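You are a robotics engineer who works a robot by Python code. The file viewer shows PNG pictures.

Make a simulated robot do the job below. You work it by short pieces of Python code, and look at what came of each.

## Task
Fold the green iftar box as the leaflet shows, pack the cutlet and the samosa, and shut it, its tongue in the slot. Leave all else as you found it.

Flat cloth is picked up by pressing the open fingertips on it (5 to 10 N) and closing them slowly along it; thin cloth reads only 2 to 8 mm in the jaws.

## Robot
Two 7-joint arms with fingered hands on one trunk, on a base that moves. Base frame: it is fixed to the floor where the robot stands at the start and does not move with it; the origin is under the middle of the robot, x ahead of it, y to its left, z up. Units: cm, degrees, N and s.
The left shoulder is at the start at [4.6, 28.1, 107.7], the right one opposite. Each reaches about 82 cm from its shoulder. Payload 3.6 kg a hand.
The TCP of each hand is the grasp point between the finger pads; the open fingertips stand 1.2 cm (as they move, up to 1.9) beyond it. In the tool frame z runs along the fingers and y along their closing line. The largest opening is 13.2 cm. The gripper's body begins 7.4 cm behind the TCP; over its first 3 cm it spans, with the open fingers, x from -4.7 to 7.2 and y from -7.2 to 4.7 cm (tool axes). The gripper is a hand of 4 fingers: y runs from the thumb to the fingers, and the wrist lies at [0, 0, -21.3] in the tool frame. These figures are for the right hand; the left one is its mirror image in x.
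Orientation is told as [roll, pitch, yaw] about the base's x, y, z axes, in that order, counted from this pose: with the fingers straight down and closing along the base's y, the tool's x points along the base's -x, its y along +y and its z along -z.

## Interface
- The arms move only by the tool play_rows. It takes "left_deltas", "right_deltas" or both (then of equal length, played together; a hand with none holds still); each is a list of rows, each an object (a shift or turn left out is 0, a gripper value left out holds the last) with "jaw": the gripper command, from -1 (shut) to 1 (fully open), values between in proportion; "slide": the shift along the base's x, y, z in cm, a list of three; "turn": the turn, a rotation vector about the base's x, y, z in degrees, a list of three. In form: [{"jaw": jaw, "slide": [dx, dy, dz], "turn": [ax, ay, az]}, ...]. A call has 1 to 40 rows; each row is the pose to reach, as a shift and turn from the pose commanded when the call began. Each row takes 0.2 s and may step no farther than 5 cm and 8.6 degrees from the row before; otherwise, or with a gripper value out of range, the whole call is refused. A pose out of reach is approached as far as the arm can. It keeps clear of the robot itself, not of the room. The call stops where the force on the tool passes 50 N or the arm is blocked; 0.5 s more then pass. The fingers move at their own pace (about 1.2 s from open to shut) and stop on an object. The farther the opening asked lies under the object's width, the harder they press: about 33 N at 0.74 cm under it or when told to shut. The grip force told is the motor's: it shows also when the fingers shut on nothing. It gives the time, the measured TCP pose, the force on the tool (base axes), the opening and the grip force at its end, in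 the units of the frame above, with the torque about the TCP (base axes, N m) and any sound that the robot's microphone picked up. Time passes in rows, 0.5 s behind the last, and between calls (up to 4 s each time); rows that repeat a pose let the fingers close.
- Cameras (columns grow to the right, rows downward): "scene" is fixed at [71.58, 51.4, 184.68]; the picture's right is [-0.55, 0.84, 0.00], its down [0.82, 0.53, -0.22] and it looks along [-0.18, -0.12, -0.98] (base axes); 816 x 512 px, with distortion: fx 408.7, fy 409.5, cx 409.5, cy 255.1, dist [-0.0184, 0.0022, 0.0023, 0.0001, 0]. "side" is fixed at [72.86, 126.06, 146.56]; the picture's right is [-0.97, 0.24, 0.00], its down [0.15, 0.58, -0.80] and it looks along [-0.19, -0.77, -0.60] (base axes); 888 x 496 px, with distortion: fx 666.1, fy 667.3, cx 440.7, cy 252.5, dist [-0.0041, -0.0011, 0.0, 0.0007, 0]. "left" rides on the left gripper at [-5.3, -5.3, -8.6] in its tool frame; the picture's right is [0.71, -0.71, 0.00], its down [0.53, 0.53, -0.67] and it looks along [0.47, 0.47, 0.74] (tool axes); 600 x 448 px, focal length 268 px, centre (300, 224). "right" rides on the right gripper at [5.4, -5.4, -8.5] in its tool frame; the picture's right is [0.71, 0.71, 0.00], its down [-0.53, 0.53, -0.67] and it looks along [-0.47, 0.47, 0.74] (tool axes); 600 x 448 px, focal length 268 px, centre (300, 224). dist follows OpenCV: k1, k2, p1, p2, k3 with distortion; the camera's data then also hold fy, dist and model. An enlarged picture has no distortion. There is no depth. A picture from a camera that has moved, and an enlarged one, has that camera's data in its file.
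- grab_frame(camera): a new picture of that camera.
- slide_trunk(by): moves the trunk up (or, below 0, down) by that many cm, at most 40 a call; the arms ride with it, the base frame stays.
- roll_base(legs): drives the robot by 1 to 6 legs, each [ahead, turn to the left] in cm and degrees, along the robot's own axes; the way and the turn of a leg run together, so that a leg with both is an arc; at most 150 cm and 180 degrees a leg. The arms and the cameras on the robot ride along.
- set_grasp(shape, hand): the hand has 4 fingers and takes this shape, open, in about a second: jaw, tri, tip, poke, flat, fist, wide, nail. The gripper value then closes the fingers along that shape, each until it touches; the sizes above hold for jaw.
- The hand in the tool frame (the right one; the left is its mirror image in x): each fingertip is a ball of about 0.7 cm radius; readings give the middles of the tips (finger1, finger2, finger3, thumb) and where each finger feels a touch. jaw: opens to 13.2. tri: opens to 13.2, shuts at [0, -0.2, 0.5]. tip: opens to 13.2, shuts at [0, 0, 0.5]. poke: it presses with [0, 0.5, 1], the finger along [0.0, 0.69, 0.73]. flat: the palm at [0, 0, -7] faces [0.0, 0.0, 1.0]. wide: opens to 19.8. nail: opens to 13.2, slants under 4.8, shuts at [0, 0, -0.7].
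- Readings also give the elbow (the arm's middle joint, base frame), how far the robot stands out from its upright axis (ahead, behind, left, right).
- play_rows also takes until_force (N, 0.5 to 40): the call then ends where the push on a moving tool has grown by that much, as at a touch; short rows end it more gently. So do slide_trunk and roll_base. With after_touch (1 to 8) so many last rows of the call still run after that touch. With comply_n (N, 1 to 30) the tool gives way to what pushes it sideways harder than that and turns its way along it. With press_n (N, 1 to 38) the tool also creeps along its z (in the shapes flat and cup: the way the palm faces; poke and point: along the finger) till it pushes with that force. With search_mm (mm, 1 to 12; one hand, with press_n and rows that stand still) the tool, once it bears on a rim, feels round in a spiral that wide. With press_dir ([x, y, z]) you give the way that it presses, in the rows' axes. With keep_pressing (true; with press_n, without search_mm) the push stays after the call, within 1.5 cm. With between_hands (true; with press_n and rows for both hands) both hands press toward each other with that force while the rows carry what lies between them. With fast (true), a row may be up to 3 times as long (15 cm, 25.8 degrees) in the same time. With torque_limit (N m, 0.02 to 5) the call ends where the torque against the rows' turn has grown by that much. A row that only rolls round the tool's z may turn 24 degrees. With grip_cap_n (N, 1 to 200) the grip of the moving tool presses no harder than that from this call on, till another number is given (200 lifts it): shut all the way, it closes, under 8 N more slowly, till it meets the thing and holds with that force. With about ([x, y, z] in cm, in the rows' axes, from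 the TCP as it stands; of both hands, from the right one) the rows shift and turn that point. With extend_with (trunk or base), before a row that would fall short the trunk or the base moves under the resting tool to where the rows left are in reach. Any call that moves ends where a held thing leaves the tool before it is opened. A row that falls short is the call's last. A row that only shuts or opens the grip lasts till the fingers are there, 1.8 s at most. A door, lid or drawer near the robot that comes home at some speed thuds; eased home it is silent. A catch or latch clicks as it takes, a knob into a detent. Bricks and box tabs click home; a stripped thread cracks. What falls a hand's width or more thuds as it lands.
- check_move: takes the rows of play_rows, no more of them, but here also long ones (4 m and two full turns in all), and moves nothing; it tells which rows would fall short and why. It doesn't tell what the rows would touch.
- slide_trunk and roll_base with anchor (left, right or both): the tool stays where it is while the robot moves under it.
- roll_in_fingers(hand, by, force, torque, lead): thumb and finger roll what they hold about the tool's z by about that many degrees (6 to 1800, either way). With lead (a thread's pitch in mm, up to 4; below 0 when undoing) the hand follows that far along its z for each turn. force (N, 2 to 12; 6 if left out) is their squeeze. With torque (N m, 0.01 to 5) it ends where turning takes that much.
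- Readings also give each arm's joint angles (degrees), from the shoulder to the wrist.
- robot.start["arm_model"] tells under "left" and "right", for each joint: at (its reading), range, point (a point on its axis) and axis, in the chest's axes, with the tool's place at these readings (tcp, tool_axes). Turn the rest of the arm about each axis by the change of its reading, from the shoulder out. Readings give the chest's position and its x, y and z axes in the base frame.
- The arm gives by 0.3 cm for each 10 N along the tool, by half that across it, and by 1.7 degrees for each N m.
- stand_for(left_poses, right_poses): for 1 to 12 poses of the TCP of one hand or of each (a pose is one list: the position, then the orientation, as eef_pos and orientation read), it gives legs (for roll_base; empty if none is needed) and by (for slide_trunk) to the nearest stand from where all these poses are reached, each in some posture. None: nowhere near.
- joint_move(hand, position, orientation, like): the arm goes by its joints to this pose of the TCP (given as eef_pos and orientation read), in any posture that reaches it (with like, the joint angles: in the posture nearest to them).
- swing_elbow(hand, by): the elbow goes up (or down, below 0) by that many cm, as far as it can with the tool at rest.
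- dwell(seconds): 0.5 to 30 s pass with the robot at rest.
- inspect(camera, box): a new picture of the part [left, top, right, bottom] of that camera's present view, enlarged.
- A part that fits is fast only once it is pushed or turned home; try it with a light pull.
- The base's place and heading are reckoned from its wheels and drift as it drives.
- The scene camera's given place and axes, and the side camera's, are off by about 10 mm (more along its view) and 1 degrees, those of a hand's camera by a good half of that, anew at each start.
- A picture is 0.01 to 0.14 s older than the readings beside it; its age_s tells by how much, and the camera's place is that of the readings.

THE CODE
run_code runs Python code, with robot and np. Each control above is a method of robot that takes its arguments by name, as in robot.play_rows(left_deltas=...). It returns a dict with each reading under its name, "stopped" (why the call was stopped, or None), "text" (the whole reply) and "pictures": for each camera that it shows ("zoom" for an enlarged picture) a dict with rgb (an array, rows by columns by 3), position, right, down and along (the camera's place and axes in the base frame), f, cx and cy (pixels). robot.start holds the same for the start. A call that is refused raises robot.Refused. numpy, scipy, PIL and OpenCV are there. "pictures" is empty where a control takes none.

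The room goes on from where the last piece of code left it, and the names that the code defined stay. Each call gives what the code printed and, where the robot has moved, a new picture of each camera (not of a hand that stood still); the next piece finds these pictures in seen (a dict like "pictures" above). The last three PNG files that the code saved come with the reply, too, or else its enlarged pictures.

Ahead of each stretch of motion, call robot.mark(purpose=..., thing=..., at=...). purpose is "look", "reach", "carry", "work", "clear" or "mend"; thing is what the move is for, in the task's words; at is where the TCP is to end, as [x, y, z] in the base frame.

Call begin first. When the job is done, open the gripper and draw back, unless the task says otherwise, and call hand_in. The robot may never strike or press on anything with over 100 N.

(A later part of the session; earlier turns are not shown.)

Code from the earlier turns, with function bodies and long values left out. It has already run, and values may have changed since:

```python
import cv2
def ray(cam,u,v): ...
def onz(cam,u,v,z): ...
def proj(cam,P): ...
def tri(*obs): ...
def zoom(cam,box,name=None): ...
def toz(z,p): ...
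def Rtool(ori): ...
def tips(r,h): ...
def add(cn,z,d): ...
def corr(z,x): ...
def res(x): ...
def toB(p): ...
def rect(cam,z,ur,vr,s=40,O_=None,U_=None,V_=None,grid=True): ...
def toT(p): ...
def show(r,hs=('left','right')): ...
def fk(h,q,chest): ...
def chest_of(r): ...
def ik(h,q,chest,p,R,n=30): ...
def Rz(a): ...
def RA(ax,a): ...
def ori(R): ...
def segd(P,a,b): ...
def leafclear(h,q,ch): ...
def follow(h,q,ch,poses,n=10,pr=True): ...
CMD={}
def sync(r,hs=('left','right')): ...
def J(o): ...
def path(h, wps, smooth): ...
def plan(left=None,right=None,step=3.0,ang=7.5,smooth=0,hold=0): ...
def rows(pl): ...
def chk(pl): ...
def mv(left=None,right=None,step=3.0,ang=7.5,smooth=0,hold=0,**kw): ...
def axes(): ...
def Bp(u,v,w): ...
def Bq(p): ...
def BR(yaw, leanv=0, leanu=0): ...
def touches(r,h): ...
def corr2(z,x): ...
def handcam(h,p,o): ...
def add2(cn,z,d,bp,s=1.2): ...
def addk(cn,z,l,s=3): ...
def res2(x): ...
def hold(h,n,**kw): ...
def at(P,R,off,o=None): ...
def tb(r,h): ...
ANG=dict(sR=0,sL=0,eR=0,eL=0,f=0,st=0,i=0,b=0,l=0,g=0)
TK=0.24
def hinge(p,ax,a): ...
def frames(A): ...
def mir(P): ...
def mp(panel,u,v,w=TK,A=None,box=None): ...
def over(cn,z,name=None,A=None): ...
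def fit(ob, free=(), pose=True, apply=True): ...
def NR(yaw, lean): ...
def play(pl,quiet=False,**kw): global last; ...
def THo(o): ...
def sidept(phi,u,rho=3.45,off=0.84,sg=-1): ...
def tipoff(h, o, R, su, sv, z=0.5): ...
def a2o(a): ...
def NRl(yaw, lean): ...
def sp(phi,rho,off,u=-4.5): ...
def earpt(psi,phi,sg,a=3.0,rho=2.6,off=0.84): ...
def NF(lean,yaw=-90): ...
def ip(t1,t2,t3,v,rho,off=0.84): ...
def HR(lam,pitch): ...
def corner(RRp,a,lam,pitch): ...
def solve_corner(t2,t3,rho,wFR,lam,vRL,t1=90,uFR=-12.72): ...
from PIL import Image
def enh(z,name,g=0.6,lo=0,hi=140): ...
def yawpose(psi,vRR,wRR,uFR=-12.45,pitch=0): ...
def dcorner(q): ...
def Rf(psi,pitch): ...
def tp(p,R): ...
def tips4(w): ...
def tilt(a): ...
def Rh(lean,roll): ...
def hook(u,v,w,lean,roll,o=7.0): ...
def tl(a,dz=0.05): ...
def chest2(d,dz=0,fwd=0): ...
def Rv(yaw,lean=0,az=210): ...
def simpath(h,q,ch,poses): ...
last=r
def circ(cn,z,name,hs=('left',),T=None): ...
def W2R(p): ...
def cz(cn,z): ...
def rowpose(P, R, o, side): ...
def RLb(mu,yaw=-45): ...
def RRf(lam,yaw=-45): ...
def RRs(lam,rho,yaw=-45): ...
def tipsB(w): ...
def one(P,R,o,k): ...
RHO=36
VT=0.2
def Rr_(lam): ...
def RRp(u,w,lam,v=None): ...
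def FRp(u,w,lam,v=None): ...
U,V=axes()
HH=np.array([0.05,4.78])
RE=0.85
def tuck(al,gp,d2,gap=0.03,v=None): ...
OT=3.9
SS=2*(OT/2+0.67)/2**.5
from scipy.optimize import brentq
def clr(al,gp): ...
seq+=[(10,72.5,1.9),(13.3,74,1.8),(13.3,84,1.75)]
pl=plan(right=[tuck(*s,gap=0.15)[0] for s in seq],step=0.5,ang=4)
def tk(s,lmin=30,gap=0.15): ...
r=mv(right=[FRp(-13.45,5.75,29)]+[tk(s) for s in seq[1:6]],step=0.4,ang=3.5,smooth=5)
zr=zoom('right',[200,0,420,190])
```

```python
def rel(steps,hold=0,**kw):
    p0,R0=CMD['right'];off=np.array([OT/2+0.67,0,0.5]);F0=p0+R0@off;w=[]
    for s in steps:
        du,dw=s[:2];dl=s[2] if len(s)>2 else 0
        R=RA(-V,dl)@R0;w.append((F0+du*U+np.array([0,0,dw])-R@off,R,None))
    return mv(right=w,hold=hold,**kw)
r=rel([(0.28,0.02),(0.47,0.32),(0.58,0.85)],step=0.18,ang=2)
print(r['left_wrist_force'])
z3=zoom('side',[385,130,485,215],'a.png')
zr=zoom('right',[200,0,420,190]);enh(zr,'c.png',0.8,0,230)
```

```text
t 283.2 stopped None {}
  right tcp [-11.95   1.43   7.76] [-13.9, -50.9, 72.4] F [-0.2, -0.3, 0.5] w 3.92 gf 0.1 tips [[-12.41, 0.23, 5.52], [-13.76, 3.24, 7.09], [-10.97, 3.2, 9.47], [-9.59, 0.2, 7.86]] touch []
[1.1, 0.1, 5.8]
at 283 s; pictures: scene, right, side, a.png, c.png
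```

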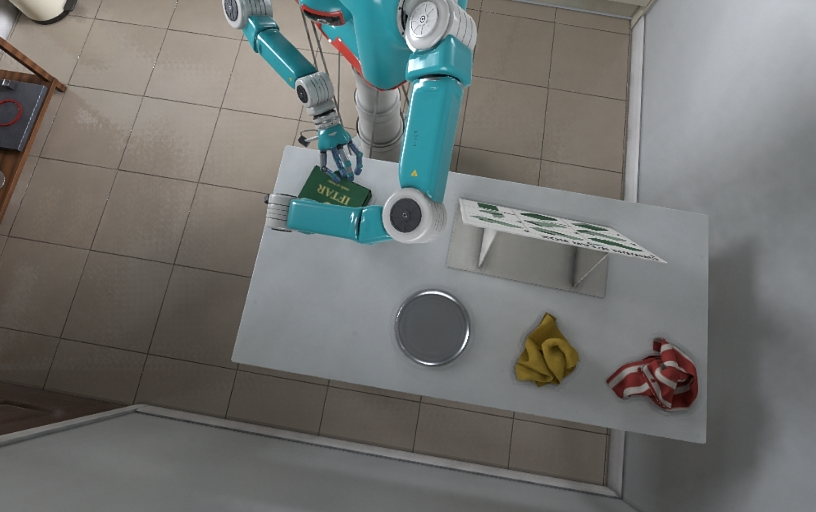

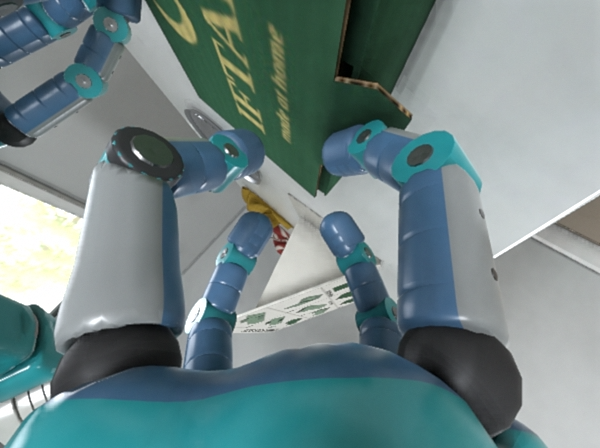

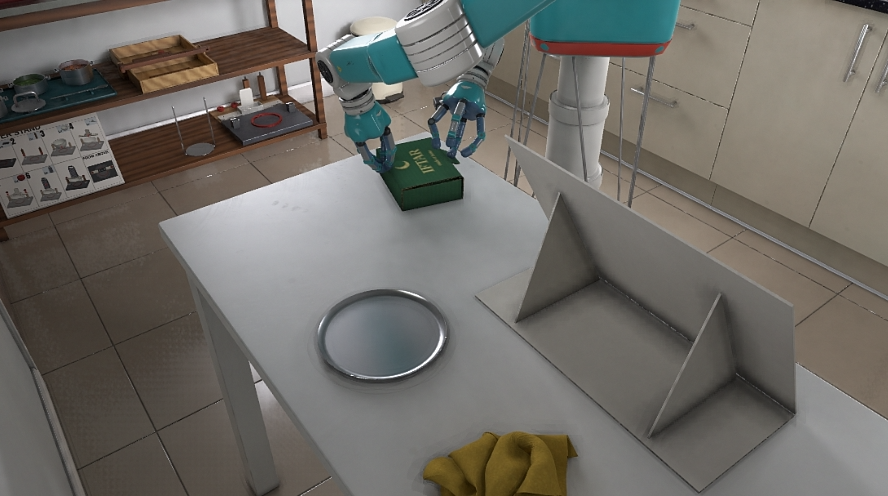

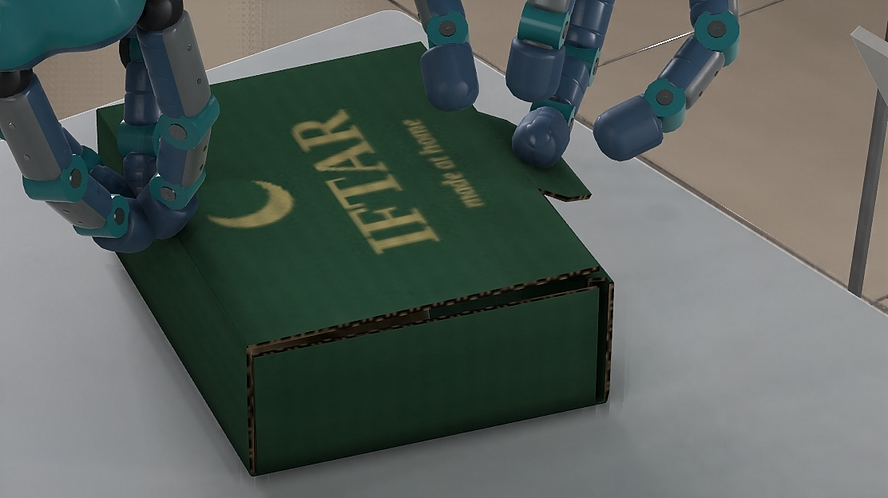

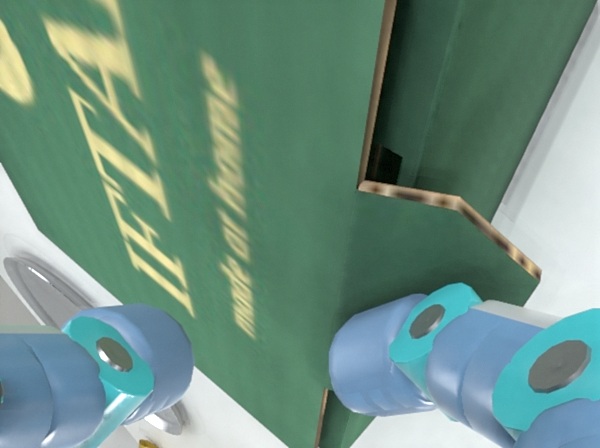

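```python
robot.mark(purpose='mend',thing='tongue of the iftar box',at=[float(x) for x in FRp(-12.45,10.8,38)[0].round(1)])
r=hold('left',3.5)
r=mv(right=[FRp(-13.5,5.75,40),FRp(-13.6,7.5,39),FRp(-13.15,9.2,38),FRp(-12.45,10.8,38)],step=0.9,smooth=5)
print(r['left_wrist_force'])
z3=zoom('side',[370,110,495,215],'a.png')
```

```text
t 284.1 stopped None {'left_mean force': [0.58, 0.33, 3.86], 'right_mean force': [-0.06, 0.29, 0.44]}
  left tcp [ 1.33 -0.25  5.84] [-11.6, 10.9, -39.5] F [1.0, 0.7, 3.6] w 0.0 gf 19.6 tips [[1.52, -0.65, 5.16], [1.65, 0.23, 5.16], [0.79, 0.1, 5.31], [0.91, -0.55, 5.54]] touch []
t 286.2 stopped None {}
  right tcp [-11.97   1.38  13.09] [-9.7, -49.8, 69.2] F [0.9, -0.6, 0.1] w 3.97 gf 0.0 tips [[-12.49, 0.15, 10.69], [-13.81, 3.19, 12.52], [-10.9, 3.14, 14.76], [-9.6, 0.14, 13.06]] touch []
[1.5, 1.1, 2.1]
at 286 s; pictures: scene, right, side, a.png
```

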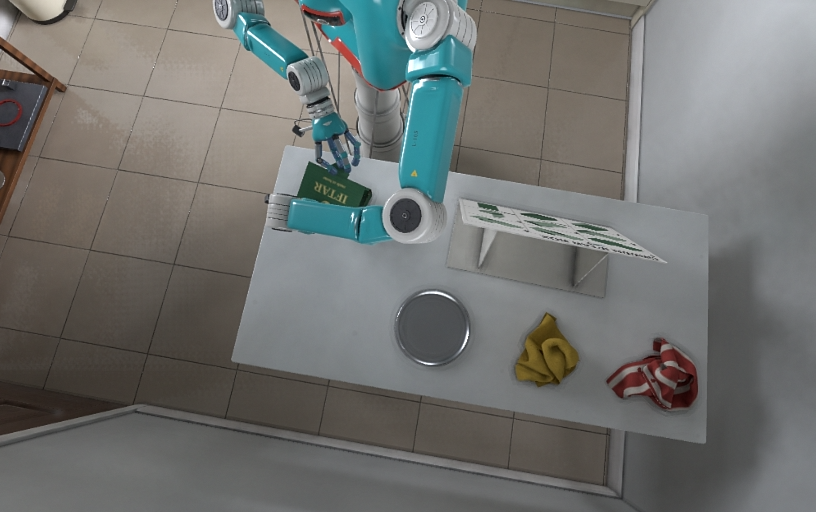

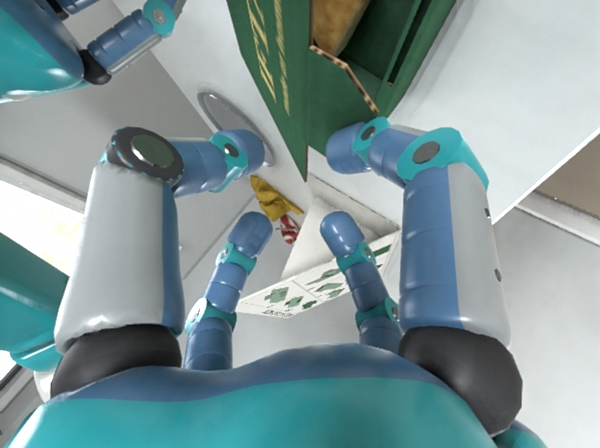

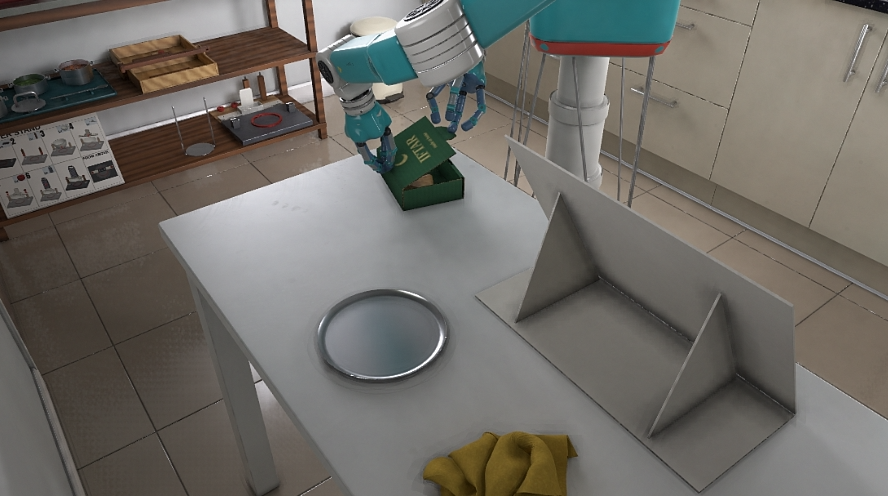

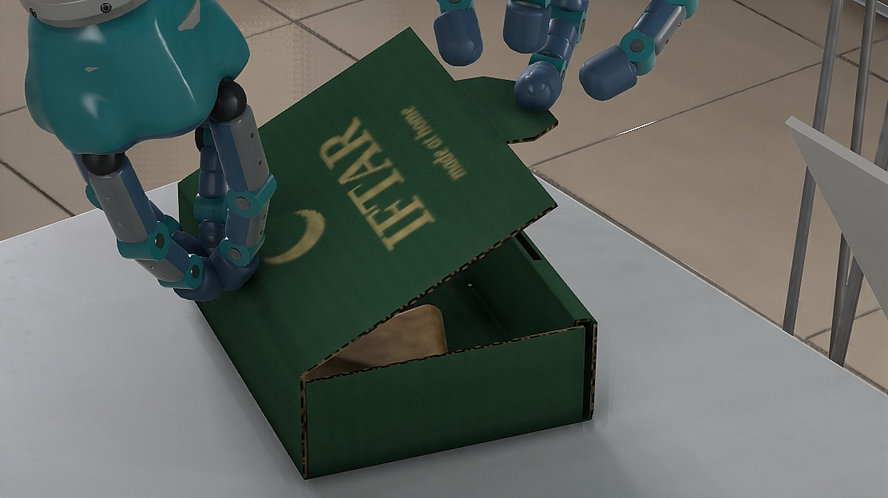

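```python
zr=zoom('right',[260,0,460,200]);enh(zr,'c.png',0.8,0,230)
ANG.update(l=64,g=29)
fit([('side',z3,{('l',16.33,2.8,0):(508,142),('l',16.33,8.1,0.12):(557,205),('l',16.33,-8.1,0):(411,27),'sLb':(309,381),'sLf':(584,325),('l',4.73,8.1,0.12):(303,375),('base',0.1,8.1,0.0):(307,479),('base',-11.85,8.1,0.0):(592,419),('g',18.9,1.8,0.0):(557,122)})],free=('b','l','g'),apply=True)
U,V=axes()
for k in (('l',4.73,0,0.12),('l',16.33,0,0.12),('g',18.9,0,0.12)): print(Bq(mp(*k)).round(2))
print(Bq(tips(last,'right')).round(2).tolist())
over('right',zr,'a.png')
```

```text
pose [55.19 16.17] 7.13 {'b': 89.9, 'l': 63.6, 'g': 29.4} res [-0.08 -0.02  0.06  0.01 -0.03 -0.   -0.06 -0.01  0.08 -0.01 -0.02 -0.02
 -0.    0.01 -0.01  0.02  0.07  0.  ]
[ 0.11 -0.    4.78]
[-10.27   0.     9.96]
[-12.84  -0.     9.82]
[[-12.36, 0.31, 10.69], [-13.66, 3.36, 12.52], [-10.75, 3.28, 14.76], [-9.47, 0.28, 13.06]]
at 286 s; pictures: c.png, a.png
```

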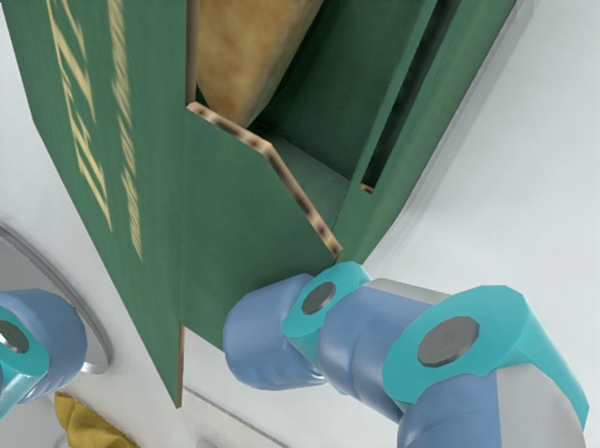

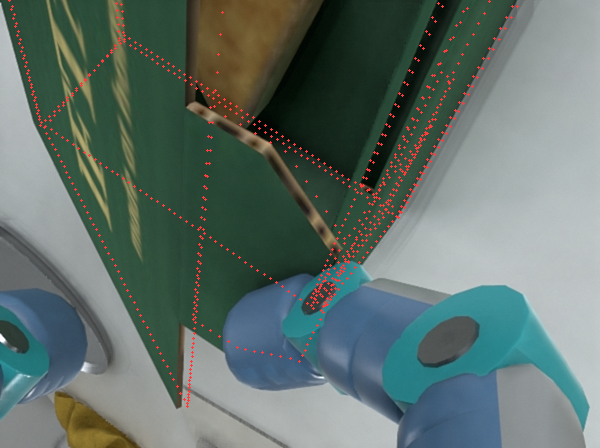

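```python
import inspect as _ins
zr=zoom('right',[150,0,480,250]); over('right',zr,'a.png')
zs=zoom('side',[370,110,495,215]); over('side',zs,'b.png')
zr2=robot.grab_frame(camera='right')['pictures']['right']; Image.fromarray(zr2['rgb']).save('c.png')
print(SS,VT,RHO)
print(Bq(tips(last,'right')).round(2), last['right_wrist_force'], last['left_wrist_force'])
for a,g,d in [(26.4,3,2.1),(26.4,3,2.55),(24,20,2.35),(22,35,2.15),(20,50,1.95),(18,62,1.8),(16,74,1.65),(13.3,84,1.55)]:
    print(a,g,d,tuck(a,g,d)[1])
```

```text
3.705239533417509 0.2 36
[[-12.36   0.31  10.69]
 [-13.66   3.36  12.52]
 [-10.75   3.28  14.76]
 [ -9.47   0.28  13.06]] [0.9, -0.6, 0.1] [1.5, 1.1, 2.1]
26.4 3 2.1 {'F': array([-12.48,  10.68]), 'R': array([-8.81, 10.16]), 'lam': np.float64(-8.0), 'd1': np.float64(1.27), 'tip': array([-12.92,   9.8 ]), 'clr': 5.17}
26.4 3 2.55 {'F': array([-12.93,  10.65]), 'R': array([-9.24, 10.37]), 'lam': np.float64(-4.3), 'd1': np.float64(0.8), 'tip': array([-12.92,   9.8 ]), 'clr': 5.17}
24 20 2.35 {'F': array([-13.05,   9.49]), 'R': array([-9.37,  9.94]), 'lam': np.float64(6.9), 'd1': np.float64(0.9), 'tip': array([-12.97,   8.62]), 'clr': 4.04}
22 35 2.15 {'F': array([-12.95,   8.59]), 'R': array([-9.37,  9.54]), 'lam': np.float64(14.8), 'd1': np.float64(1.08), 'tip': array([-12.82,   7.65]), 'clr': 2.92}
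20 50 1.95 {'F': array([-12.76,   7.8 ]), 'R': array([-9.29,  9.12]), 'lam': np.float64(20.8), 'd1': np.float64(1.34), 'tip': array([-12.51,   6.77]), 'clr': 1.76}
18 62 1.8 {'F': array([-12.58,   7.17]), 'R': array([-9.21,  8.71]), 'lam': np.float64(24.5), 'd1': np.float64(1.58), 'tip': array([-12.19,   6.09]), 'clr': 0.86}
16 74 1.65 {'F': array([-12.37,   6.63]), 'R': array([-9.07,  8.31]), 'lam': np.float64(27.1), 'd1': np.float64(1.86), 'tip': array([-11.81,   5.5 ]), 'clr': 0.07}
13.3 84 1.55 {'F': array([-12.25,   6.  ]), 'R': array([-9.03,  7.83]), 'lam': np.float64(29.7), 'd1': np.float64(2.07), 'tip': array([-11.51,   4.88]), 'clr': -0.44}
at 286 s; pictures: a.png, b.png, c.png
```

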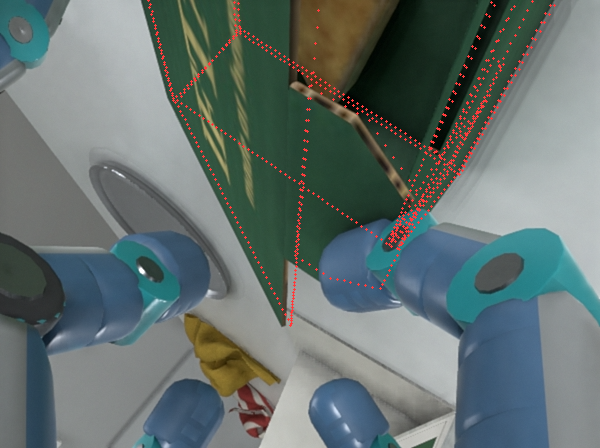

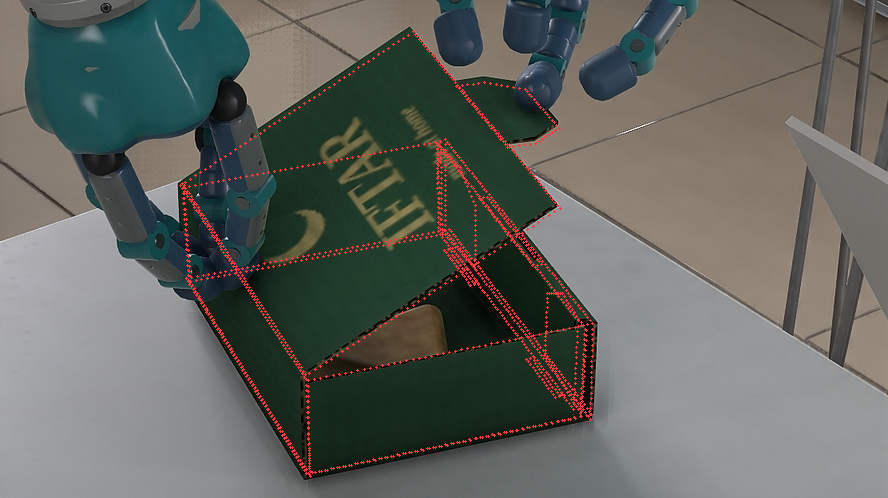

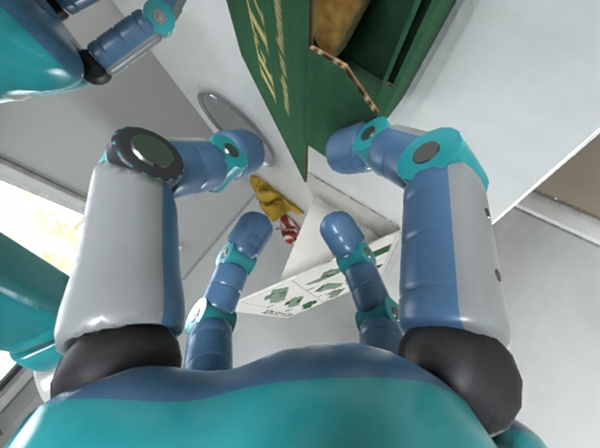

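```python
def hookF(al,gp,psi):
    a=np.radians(al);g=np.radians(gp);p=np.radians(psi)
    T=HH+11.6*np.array([-np.cos(a),np.sin(a)]);t=np.array([-np.cos(g),-np.sin(g)]);n=np.array([-np.sin(g),np.cos(g)])
    C=T+2.58*t+0.13*n
    return C+0.72*(np.cos(p)*n+np.sin(p)*t) if psi>=0 else C+0.72*n+0.72*p*t
seq=[(26.4,3,18,12),(24,15,18,24),(22,30,18,39),(20,45,3,39),(18,58,-12,37),(16,70,-27,34),(14,82,-42,31)]
w=[]
for a,g,ps,l in seq:
    F=hookF(a,g,ps);print(a,g,ps,l,F.round(2),'clr',round(clr(a,g),2));w.append(FRp(F[0],F[1],l,0.31))
chk(plan(right=w,step=0.3,ang=4))
print(last['right_joint angles'])
```

```text
26.4 3 18 12 [-13.18  10.6 ] clr 5.18
24 15 18 24 [-13.47   9.56] clr 4.32
22 30 18 39 [-13.54   8.43] clr 3.27
20 45 3 39 [-13.3   7.5] clr 2.15
18 58 -12 37 [-12.99   6.75] clr 1.16
16 70 -27 34 [-12.67   6.16] clr 0.33
14 82 -42 31 [-12.33   5.67] clr -0.36
rows 25 every row is in reach
right fingertips at the last pose, as now bent (base frame): [[42.9, 14.9, 83.6], [41.5, 17.8, 85.5], [44.6, 18.2, 87.4], [46.1, 15.4, 85.6]]
right model q [ 41.  -2. -77.  89.  27. -50. -75.] elb [ 26. -24. 101.] leaf [70.2 44.2 29.8] err 0.02
[40.6, -0.9, -75.6, 99.1, 19.3, -56.0, -73.3]
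at 286 s; pictures: scene, side
```

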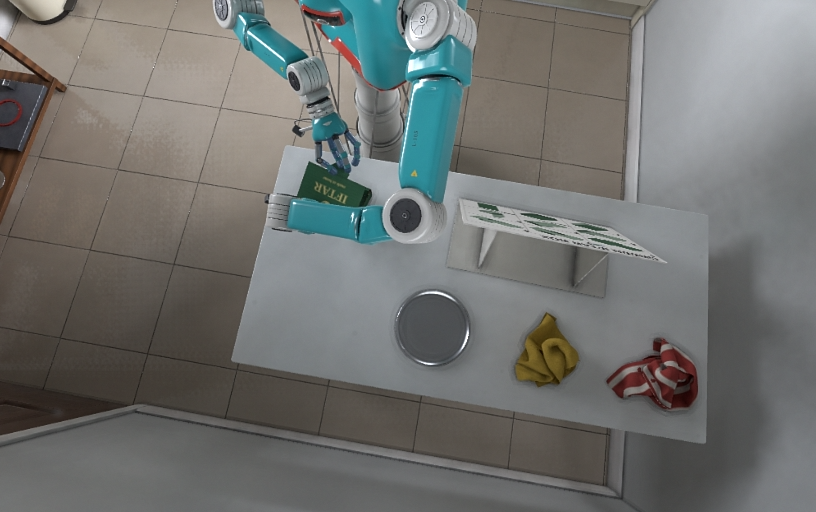

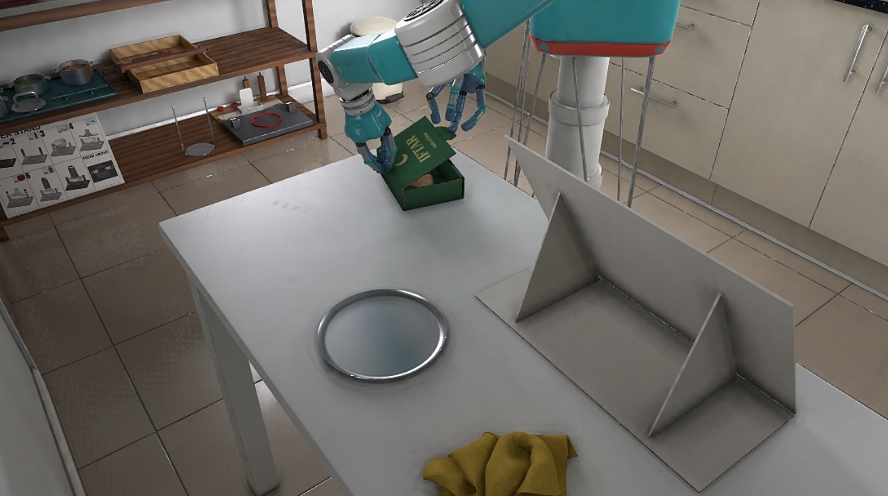

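```python
robot.mark(purpose='work',thing='tongue of the iftar box',at=[float(x) for x in FRp(-13.1,10.6,14,0.31)[0]])
r=rel([(-0.45,-0.02,-16),(-0.68,-0.08,-24)],step=0.3,ang=5)
zr=zoom('right',[230,0,480,190]); over('right',zr,'a.png')
zs=zoom('side',[400,105,480,165]); over('side',zs,'b.png')
```

```text
t 287.8 stopped None {}
  right tcp [-11.71   1.61  12.49] [16.5, -34.8, 51.0] F [0.6, -0.1, 0.4] w 3.97 gf 0.0 tips [[-13.19, 0.39, 10.52], [-13.6, 3.44, 12.71], [-10.03, 3.36, 13.56], [-9.58, 0.35, 11.5]] touch []
at 288 s; pictures: scene, right, side, a.png, b.png
```

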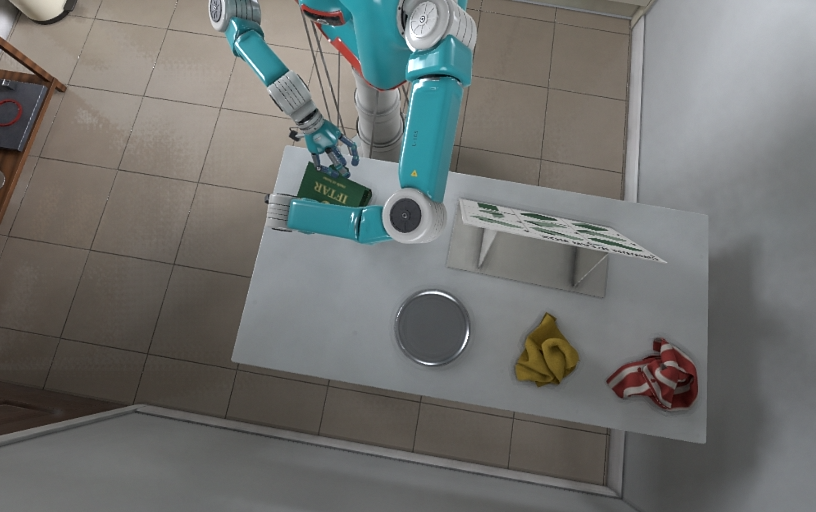

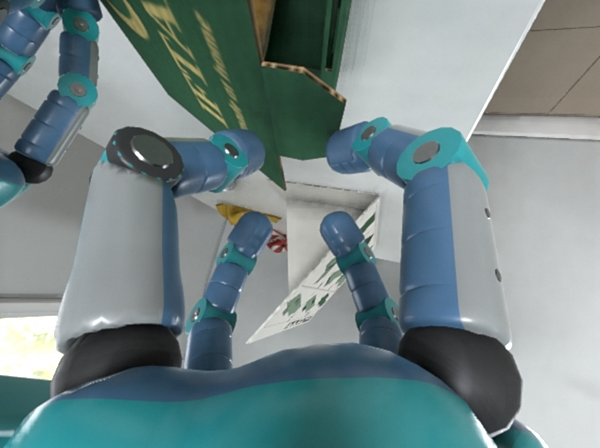

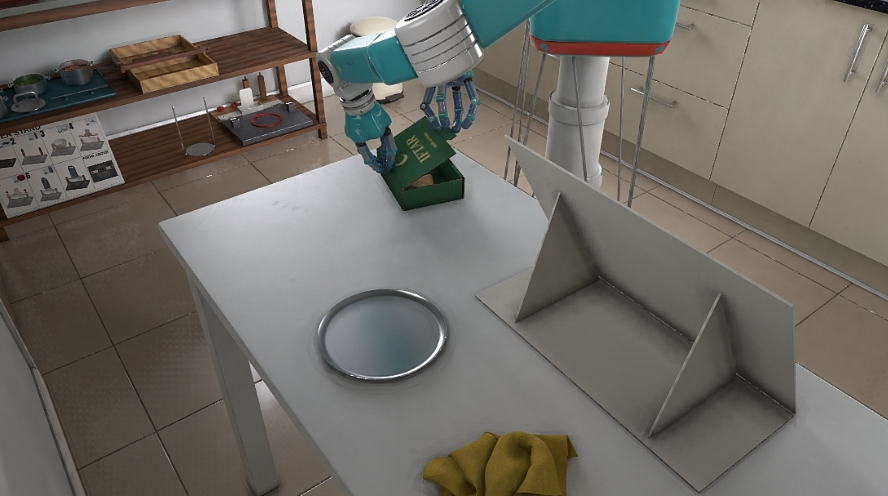

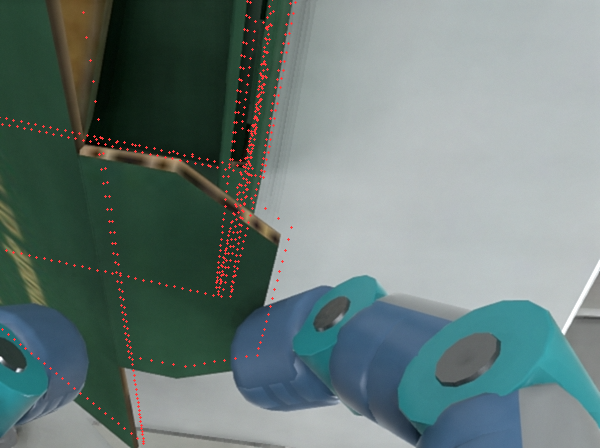

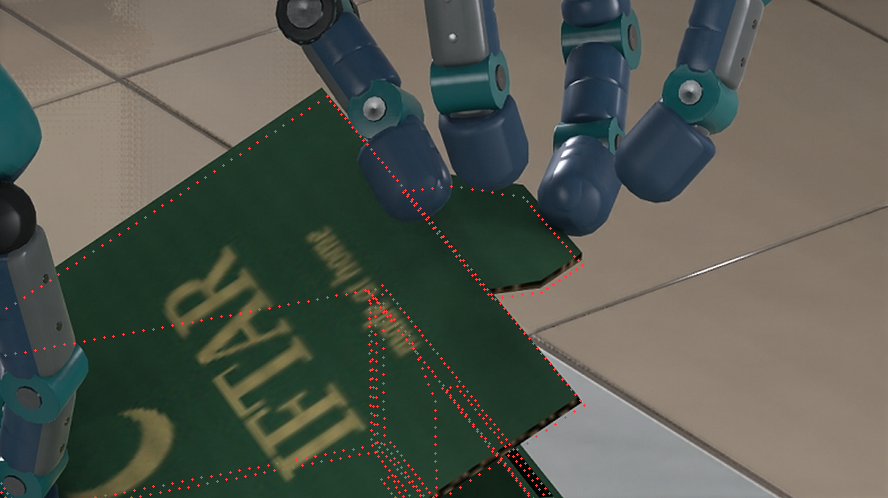

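```python
print(TK)
fit([('right',zr,{('g',16.33,-2.81,TK/2):(82,151),('g',17.52,-2.81,TK/2):(178,163),('g',18.91,-1.81,TK/2):(279,238),('g',17.52,2.81,0):(177,378)}),
     ('side',zs,{('g',18.91,1.81,TK/2):(581,256),('g',18.91,-1.81,0):(524,186),('g',17.52,2.81,TK/2):(540,286),('l',16.33,8.1,TK/2):(581,402),('l',16.33,-8.1,0):(324,89)})],free=('l','g'),pose=False)
def st():
    T=Bq(mp('g',16.33,0,TK/2));C=Bq(mp('g',18.91,0,0));tp=Bq(mp('g',18.91,0,TK/2));F=Bq(tips(last,'right'))[0]
    al=180-ANG['b']-ANG['l'];gp=ANG['g']-al;d=(F-C)[[0,2]];g=np.radians(gp);t=np.array([-np.cos(g),-np.sin(g)]);n=np.array([-np.sin(g),np.cos(g)])
    print('al',round(al,1),'gp',round(gp,1),'gam',round(ANG['g'],1),'T',T.round(2),'tip',tp.round(2),'F',F.round(2),'along',round(d@t,2),'norm',round(d@n,2),'psi',round(np.degrees(np.arctan2(d@t,d@n)),0))
st()
```

```text
0.24
pose [55.19 16.17] 7.13 {'l': 63.2, 'g': 30.1} res [ 0.11  0.    0.11  0.04  0.1   0.01  0.07  0.03 -0.    0.04 -0.05 -0.02
  0.01 -0.03 -0.02 -0.09 -0.08 -0.07]
al 26.9 gp 3.2 gam 30.1 T [-10.23   0.    10.03] tip [-12.81   0.     9.88] F [-13.19   0.39  10.52] along 0.34 norm 0.54 psi 33.0
at 288 s; pictures: none, as the robot has not moved
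```

```python
F0=hookF(26.9,3.2,30)
steps=[]
for a,g,dl in [(25.7,10,3),(24.5,17,7),(23.2,25,12),(22,33,17)]:
    ps=30-(g-3.2)+dl;F=hookF(a,g,ps);steps.append((F[0]-F0[0],F[1]-F0[1],dl));print(a,g,ps,F.round(2))
robot.mark(purpose='work',thing='tongue of the iftar box',at=[float(x) for x in FRp(F[0],F[1],31,0.35)[0]])
r=rel(steps,step=0.3,ang=4)
zr=zoom('right',[230,0,480,190]); Image.fromarray(zr['rgb']).save('a.png')
zs=zoom('side',[400,115,480,175]); Image.fromarray(zs['rgb']).save('b.png')
```

```text
25.7 10 26.2 [-13.39  10.07]
24.5 17 23.2 [-13.48   9.51]
23.2 25 20.2 [-13.52   8.88]
22 33 17.2 [-13.49   8.29]
t 289.9 stopped None {}
  right tcp [-12.51   1.52  10.7 ] [-1.0, -46.0, 62.8] F [-0.2, 0.0, -0.4] w 4.01 gf 0.0 tips [[-13.42, 0.35, 8.51], [-14.39, 3.34, 10.34], [-11.24, 3.28, 12.22], [-10.17, 0.27, 10.39]] touch []
at 290 s; pictures: scene, right, side, a.png, b.png
```

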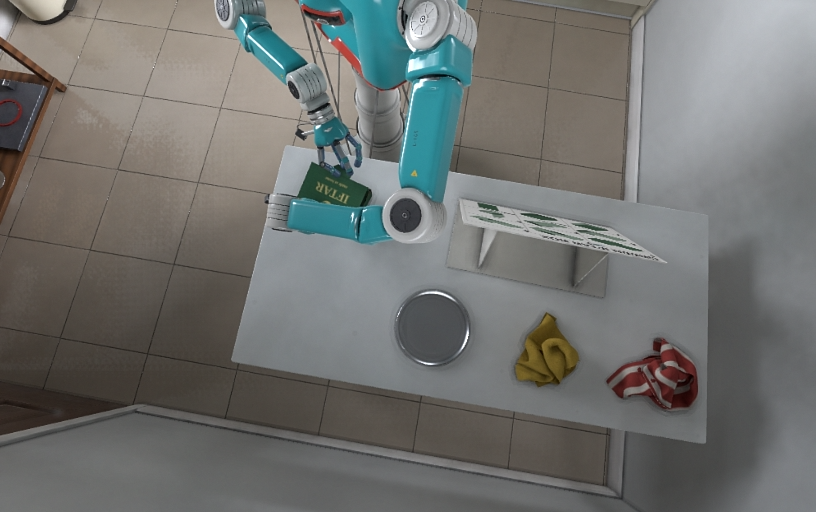

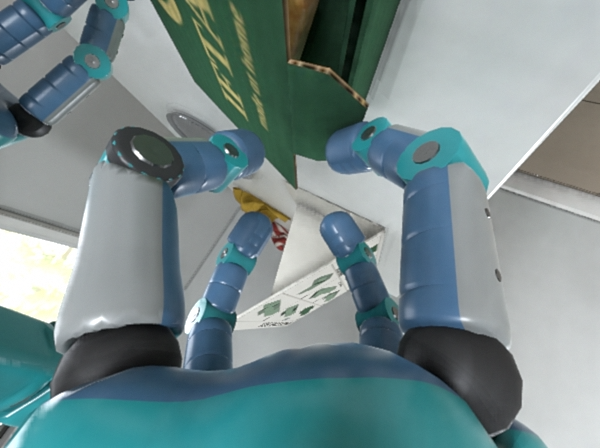

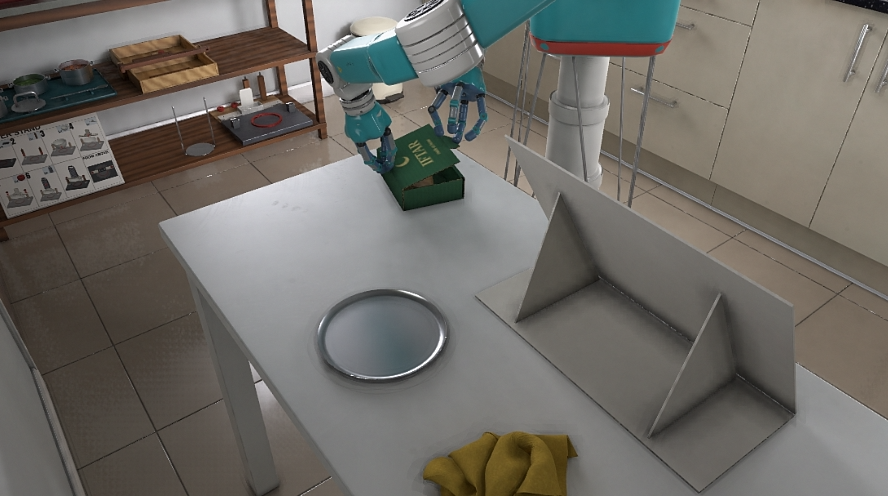

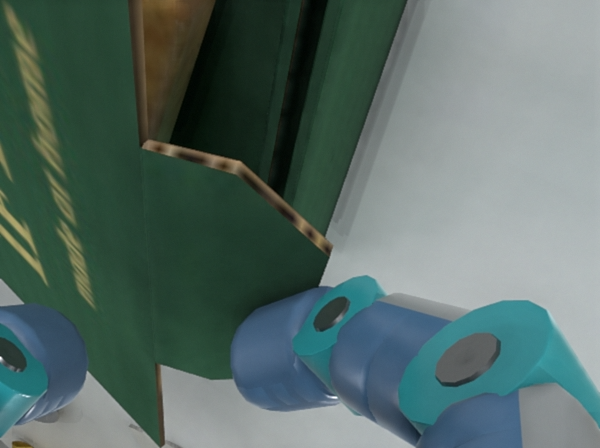

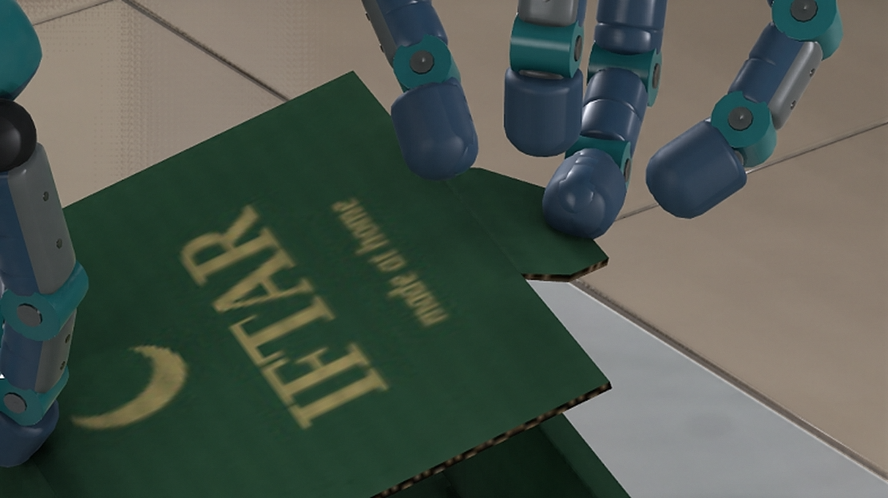

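```python
fit([('right',zr,{('g',16.33,-2.81,TK/2):(143,146),('g',17.52,-2.81,TK/2):(239,166),('g',18.91,-1.81,TK/2):(331,250),('g',17.52,2.81,0):(213,379)}),
     ('side',zs,{('g',18.91,1.81,TK/2):(608,261),('g',17.52,2.81,TK/2):(571,278),('g',17.52,-2.81,0):(481,169),('l',16.33,8.1,TK/2):(610,386),('l',16.33,-8.1,0):(353,71)})],free=('l','g'),pose=False)
st()
over('right',zr,'a.png');over('side',zs,'b.png');
```

```text
pose [55.19 16.17] 7.13 {'l': 73.3, 'g': 32.8} res [ 0.11  0.17  0.08  0.19  0.06  0.1   0.01  0.13 -0.05  0.12 -0.06  0.07
 -0.03  0.    0.02 -0.02 -0.01 -0.02]
al 16.9 gp 15.9 gam 32.8 T [-10.99   0.     8.15] tip [-13.47  -0.     7.44] F [-13.42   0.35   8.51] along -0.34 norm 0.89 psi -21.0
at 290 s; pictures: a.png, b.png
```

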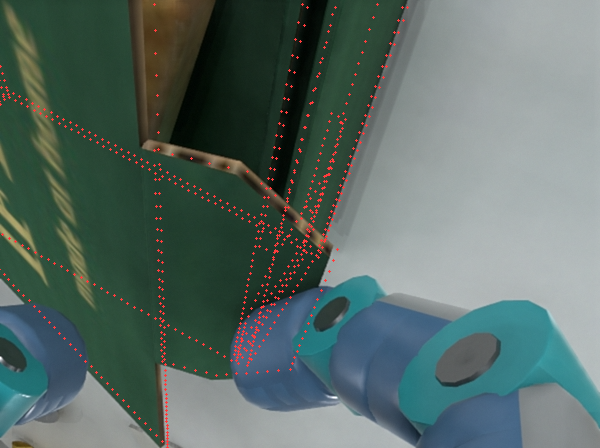

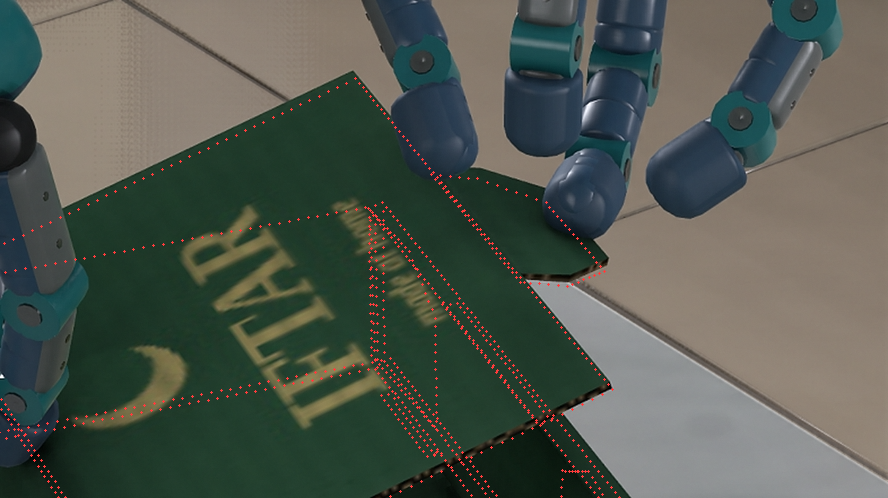

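```python
OT=4.7;SS=(OT/2+0.67)*2**.5
def lidR(al,F,gap=0.0,HHx=np.array([0.1,4.78])):
    a=np.radians(al);T=HHx+11.6*np.array([-np.cos(a),np.sin(a)]);e=np.array([np.cos(a),-np.sin(a)]);m=np.array([np.sin(a),np.cos(a)])
    F=np.array(F,float);dn=RE+gap-(F-T)@m;dl=np.sqrt(SS**2-dn**2);Rr=F+dn*m+dl*e
    return np.degrees(np.arctan2(*(Rr-F)[::-1])),Rr,(Rr-T)@e
def corner(al,gp,HHx=np.array([0.1,4.78])):
    a=np.radians(al);g=np.radians(gp);T=HHx+11.6*np.array([-np.cos(a),np.sin(a)]);t=np.array([-np.cos(g),-np.sin(g)]);n=np.array([-np.sin(g),np.cos(g)])
    return T+2.58*t+0.12*n,T+2.58*t,t,n,T
def mvx(w,**kw):
    kw2={k:kw.pop(k) for k in('step','ang','smooth','hold') if k in kw}
    pl=plan(right=w,**kw2);r=play(pl,**kw)
    if r['stopped'] is None: CMD['right']=pl['right'][-1][:2]
    return r
p,R=CMD['right'];print('cmd tips',tipsB((p,R,3.9)).round(2).tolist())
AL=17.5
print('corner',corner(AL,28-AL)[0].round(2),corner(AL,32-AL)[0].round(2))
W=[]
for F,gap in[((-13.5,8.42),0.0),((-14.0,8.42),0),((-14.4,8.2),0),((-14.42,8.02),0)]:
    l,Rr,d1=lidR(AL,F,gap);print(F,round(l,1),Rr.round(2),round(d1,2));W.append(FRp(F[0],F[1],l,0.3))
chk(plan(right=W,step=0.4,ang=5))
```

```text
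cmd tips [[-13.33, 0.31, 8.47], [-14.45, 3.31, 10.32], [-11.27, 3.31, 12.24], [-10.16, 0.3, 10.38]]
corner [-13.52   7.92] [-13.49   7.74]
(-13.5, 8.42) 2.6 [-9.23  8.61] 1.55
(-14.0, 8.42) 4.8 [-9.74  8.78] 1.01
(-14.4, 8.2) 9.6 [-10.19   8.92] 0.54
(-14.42, 8.02) 12.4 [-10.25   8.93] 0.48
rows 10 every row is in reach
right fingertips at the last pose, as now bent (base frame): [[41.1, 15.0, 86.1], [40.3, 17.9, 88.3], [43.9, 18.3, 89.0], [44.7, 15.4, 86.9]]
right model q [ 46.  -5. -71.  86.  49. -62. -78.] elb [ 29. -23. 103.] leaf [68.8 44.2 29.6] err 0.0
at 290 s; pictures: scene, side
```

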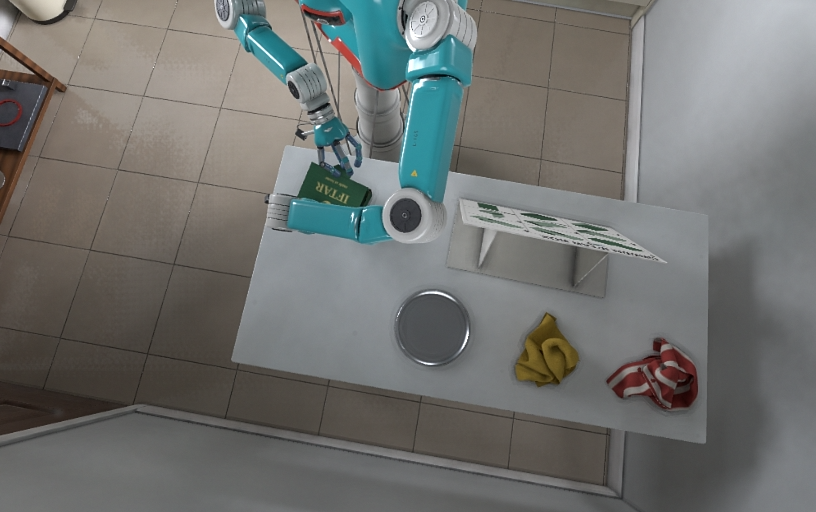

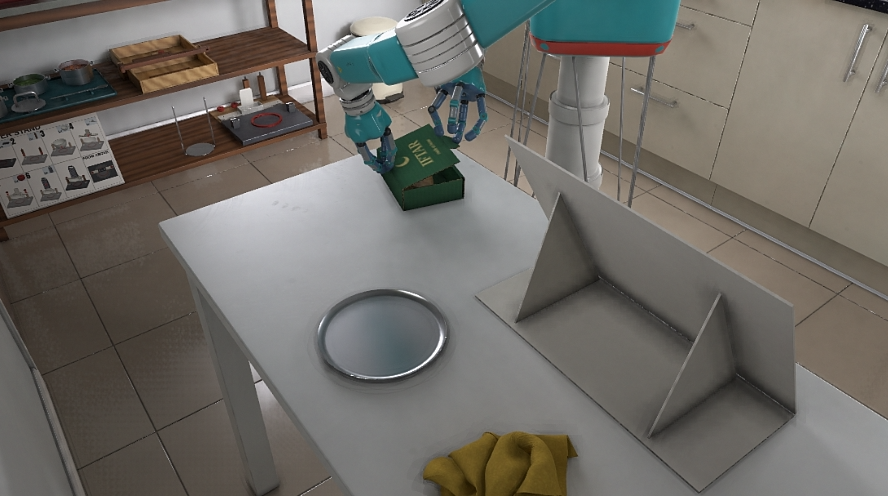

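```python
p,R=CMD['right'];CMD['right']=(p-0.07*U+np.array([0,0,-0.11]),R)
W=[FRp(-13.6,8.36,12,0.3),FRp(-14.35,8.2,10.5,0.3),FRp(-14.42,8.02,12.4,0.3)]
robot.mark(purpose='mend',thing='tongue of the iftar box',at=[float(x) for x in W[-1][0]])
r=mvx(W,step=0.4,ang=5)
zr=zoom('right',[230,20,480,210]); Image.fromarray(zr['rgb']).save('a.png')
zs=zoom('side',[400,115,480,175]); Image.fromarray(zs['rgb']).save('b.png')
```

```text
t 291.8 stopped None {}
  right tcp [-12.58   1.87  10.17] [18.0, -33.7, 50.2] F [-0.1, -0.5, 0.7] w 4.69 gf 0.0 tips [[-14.34, 0.41, 8.11], [-14.76, 3.89, 10.58], [-10.6, 3.93, 11.4], [-10.08, 0.44, 8.95]] touch []
at 292 s; pictures: scene, right, side, a.png, b.png
```

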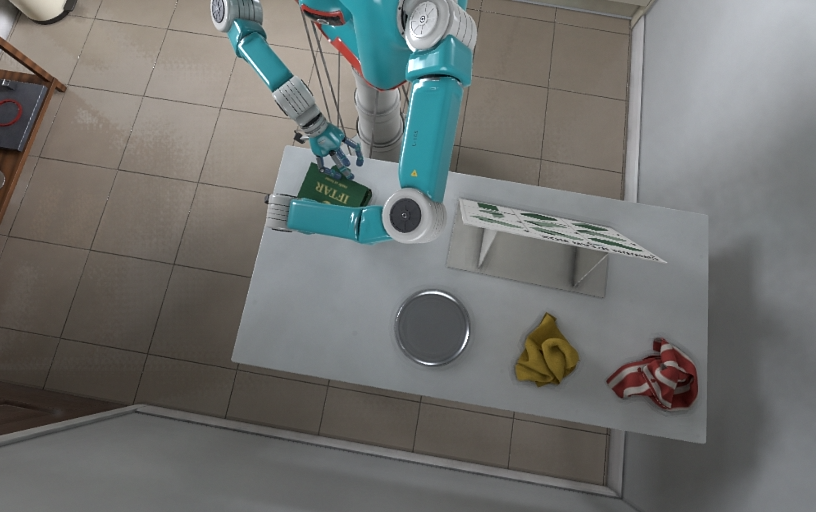

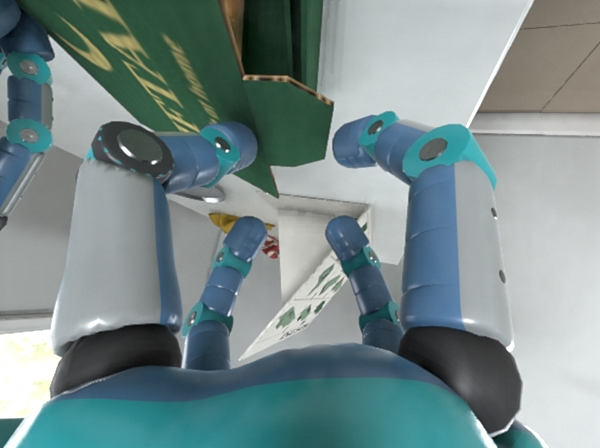

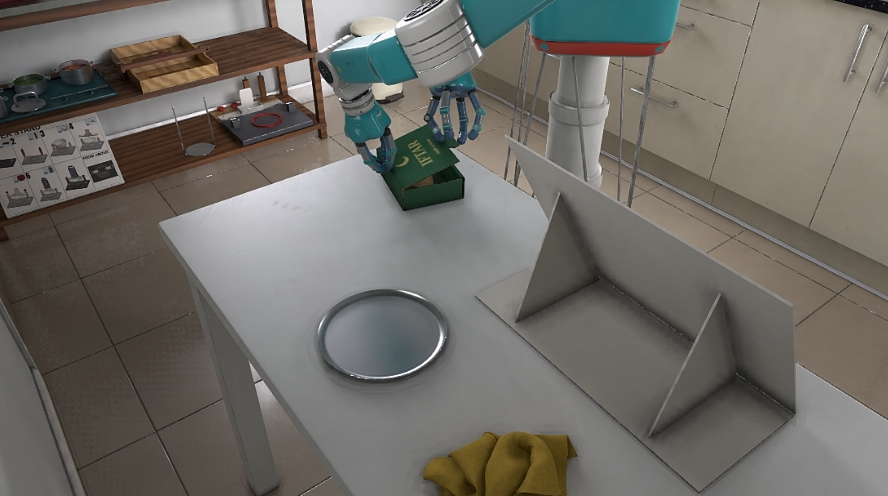

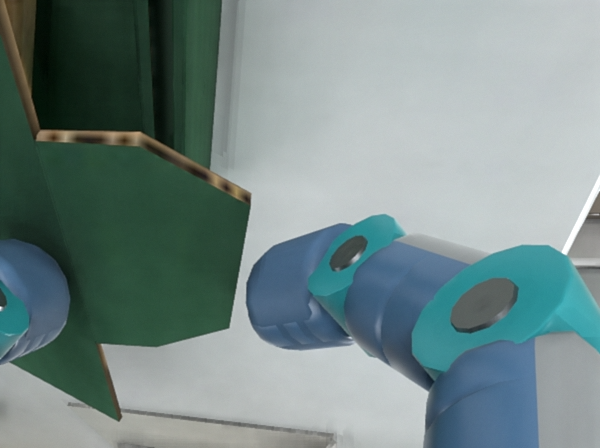

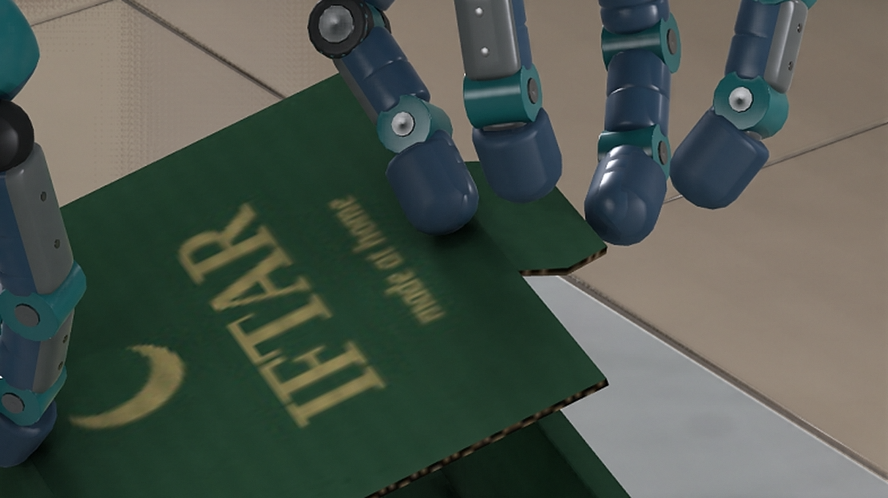

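```python
fit([('right',zr,{('g',16.33,-2.81,TK/2):(38,135),('g',17.52,-2.81,TK/2):(141,138),('g',18.91,-1.81,TK/2):(251,200),('g',17.52,2.81,0):(159,346),('g',18.91,1.81,0):(230,328),('l',16.33,8.1,0):(117,421)}),
     ('side',zs,{('g',18.91,1.81,TK/2):(606,250),('g',17.52,2.81,TK/2):(568,271),('l',16.33,8.1,TK/2):(607,382)})],free=('l','g'),pose=False)
st()
def balls(cn,z,name):
    im=over(cn,z);c=cz(cn,z)
    for P in tips(last,'right'):
        px=proj(c,np.array([P]))[0];d=(P-c['position'])@c['along']
        cv2.circle(im,(int(px[0]),int(px[1])),int(0.7*c['f']/d),(255,255,0),1)
    Image.fromarray(im).save(name)
balls('right',zr,'a.png');balls('side',zs,'b.png')
```

```text
pose [55.19 16.17] 7.13 {'l': 72.4, 'g': 29.1} res [ 0.15  0.12  0.12  0.09  0.09 -0.01  0.05  0.06  0.07 -0.    0.15  0.08
 -0.    0.04 -0.02 -0.    0.04 -0.08]
al 17.8 gp 11.3 gam 29.1 T [-10.93  -0.     8.32] tip [-13.46   0.     7.82] F [-14.34   0.41   8.11] along 0.8 norm 0.33 psi 67.0
at 292 s; pictures: a.png, b.png
```

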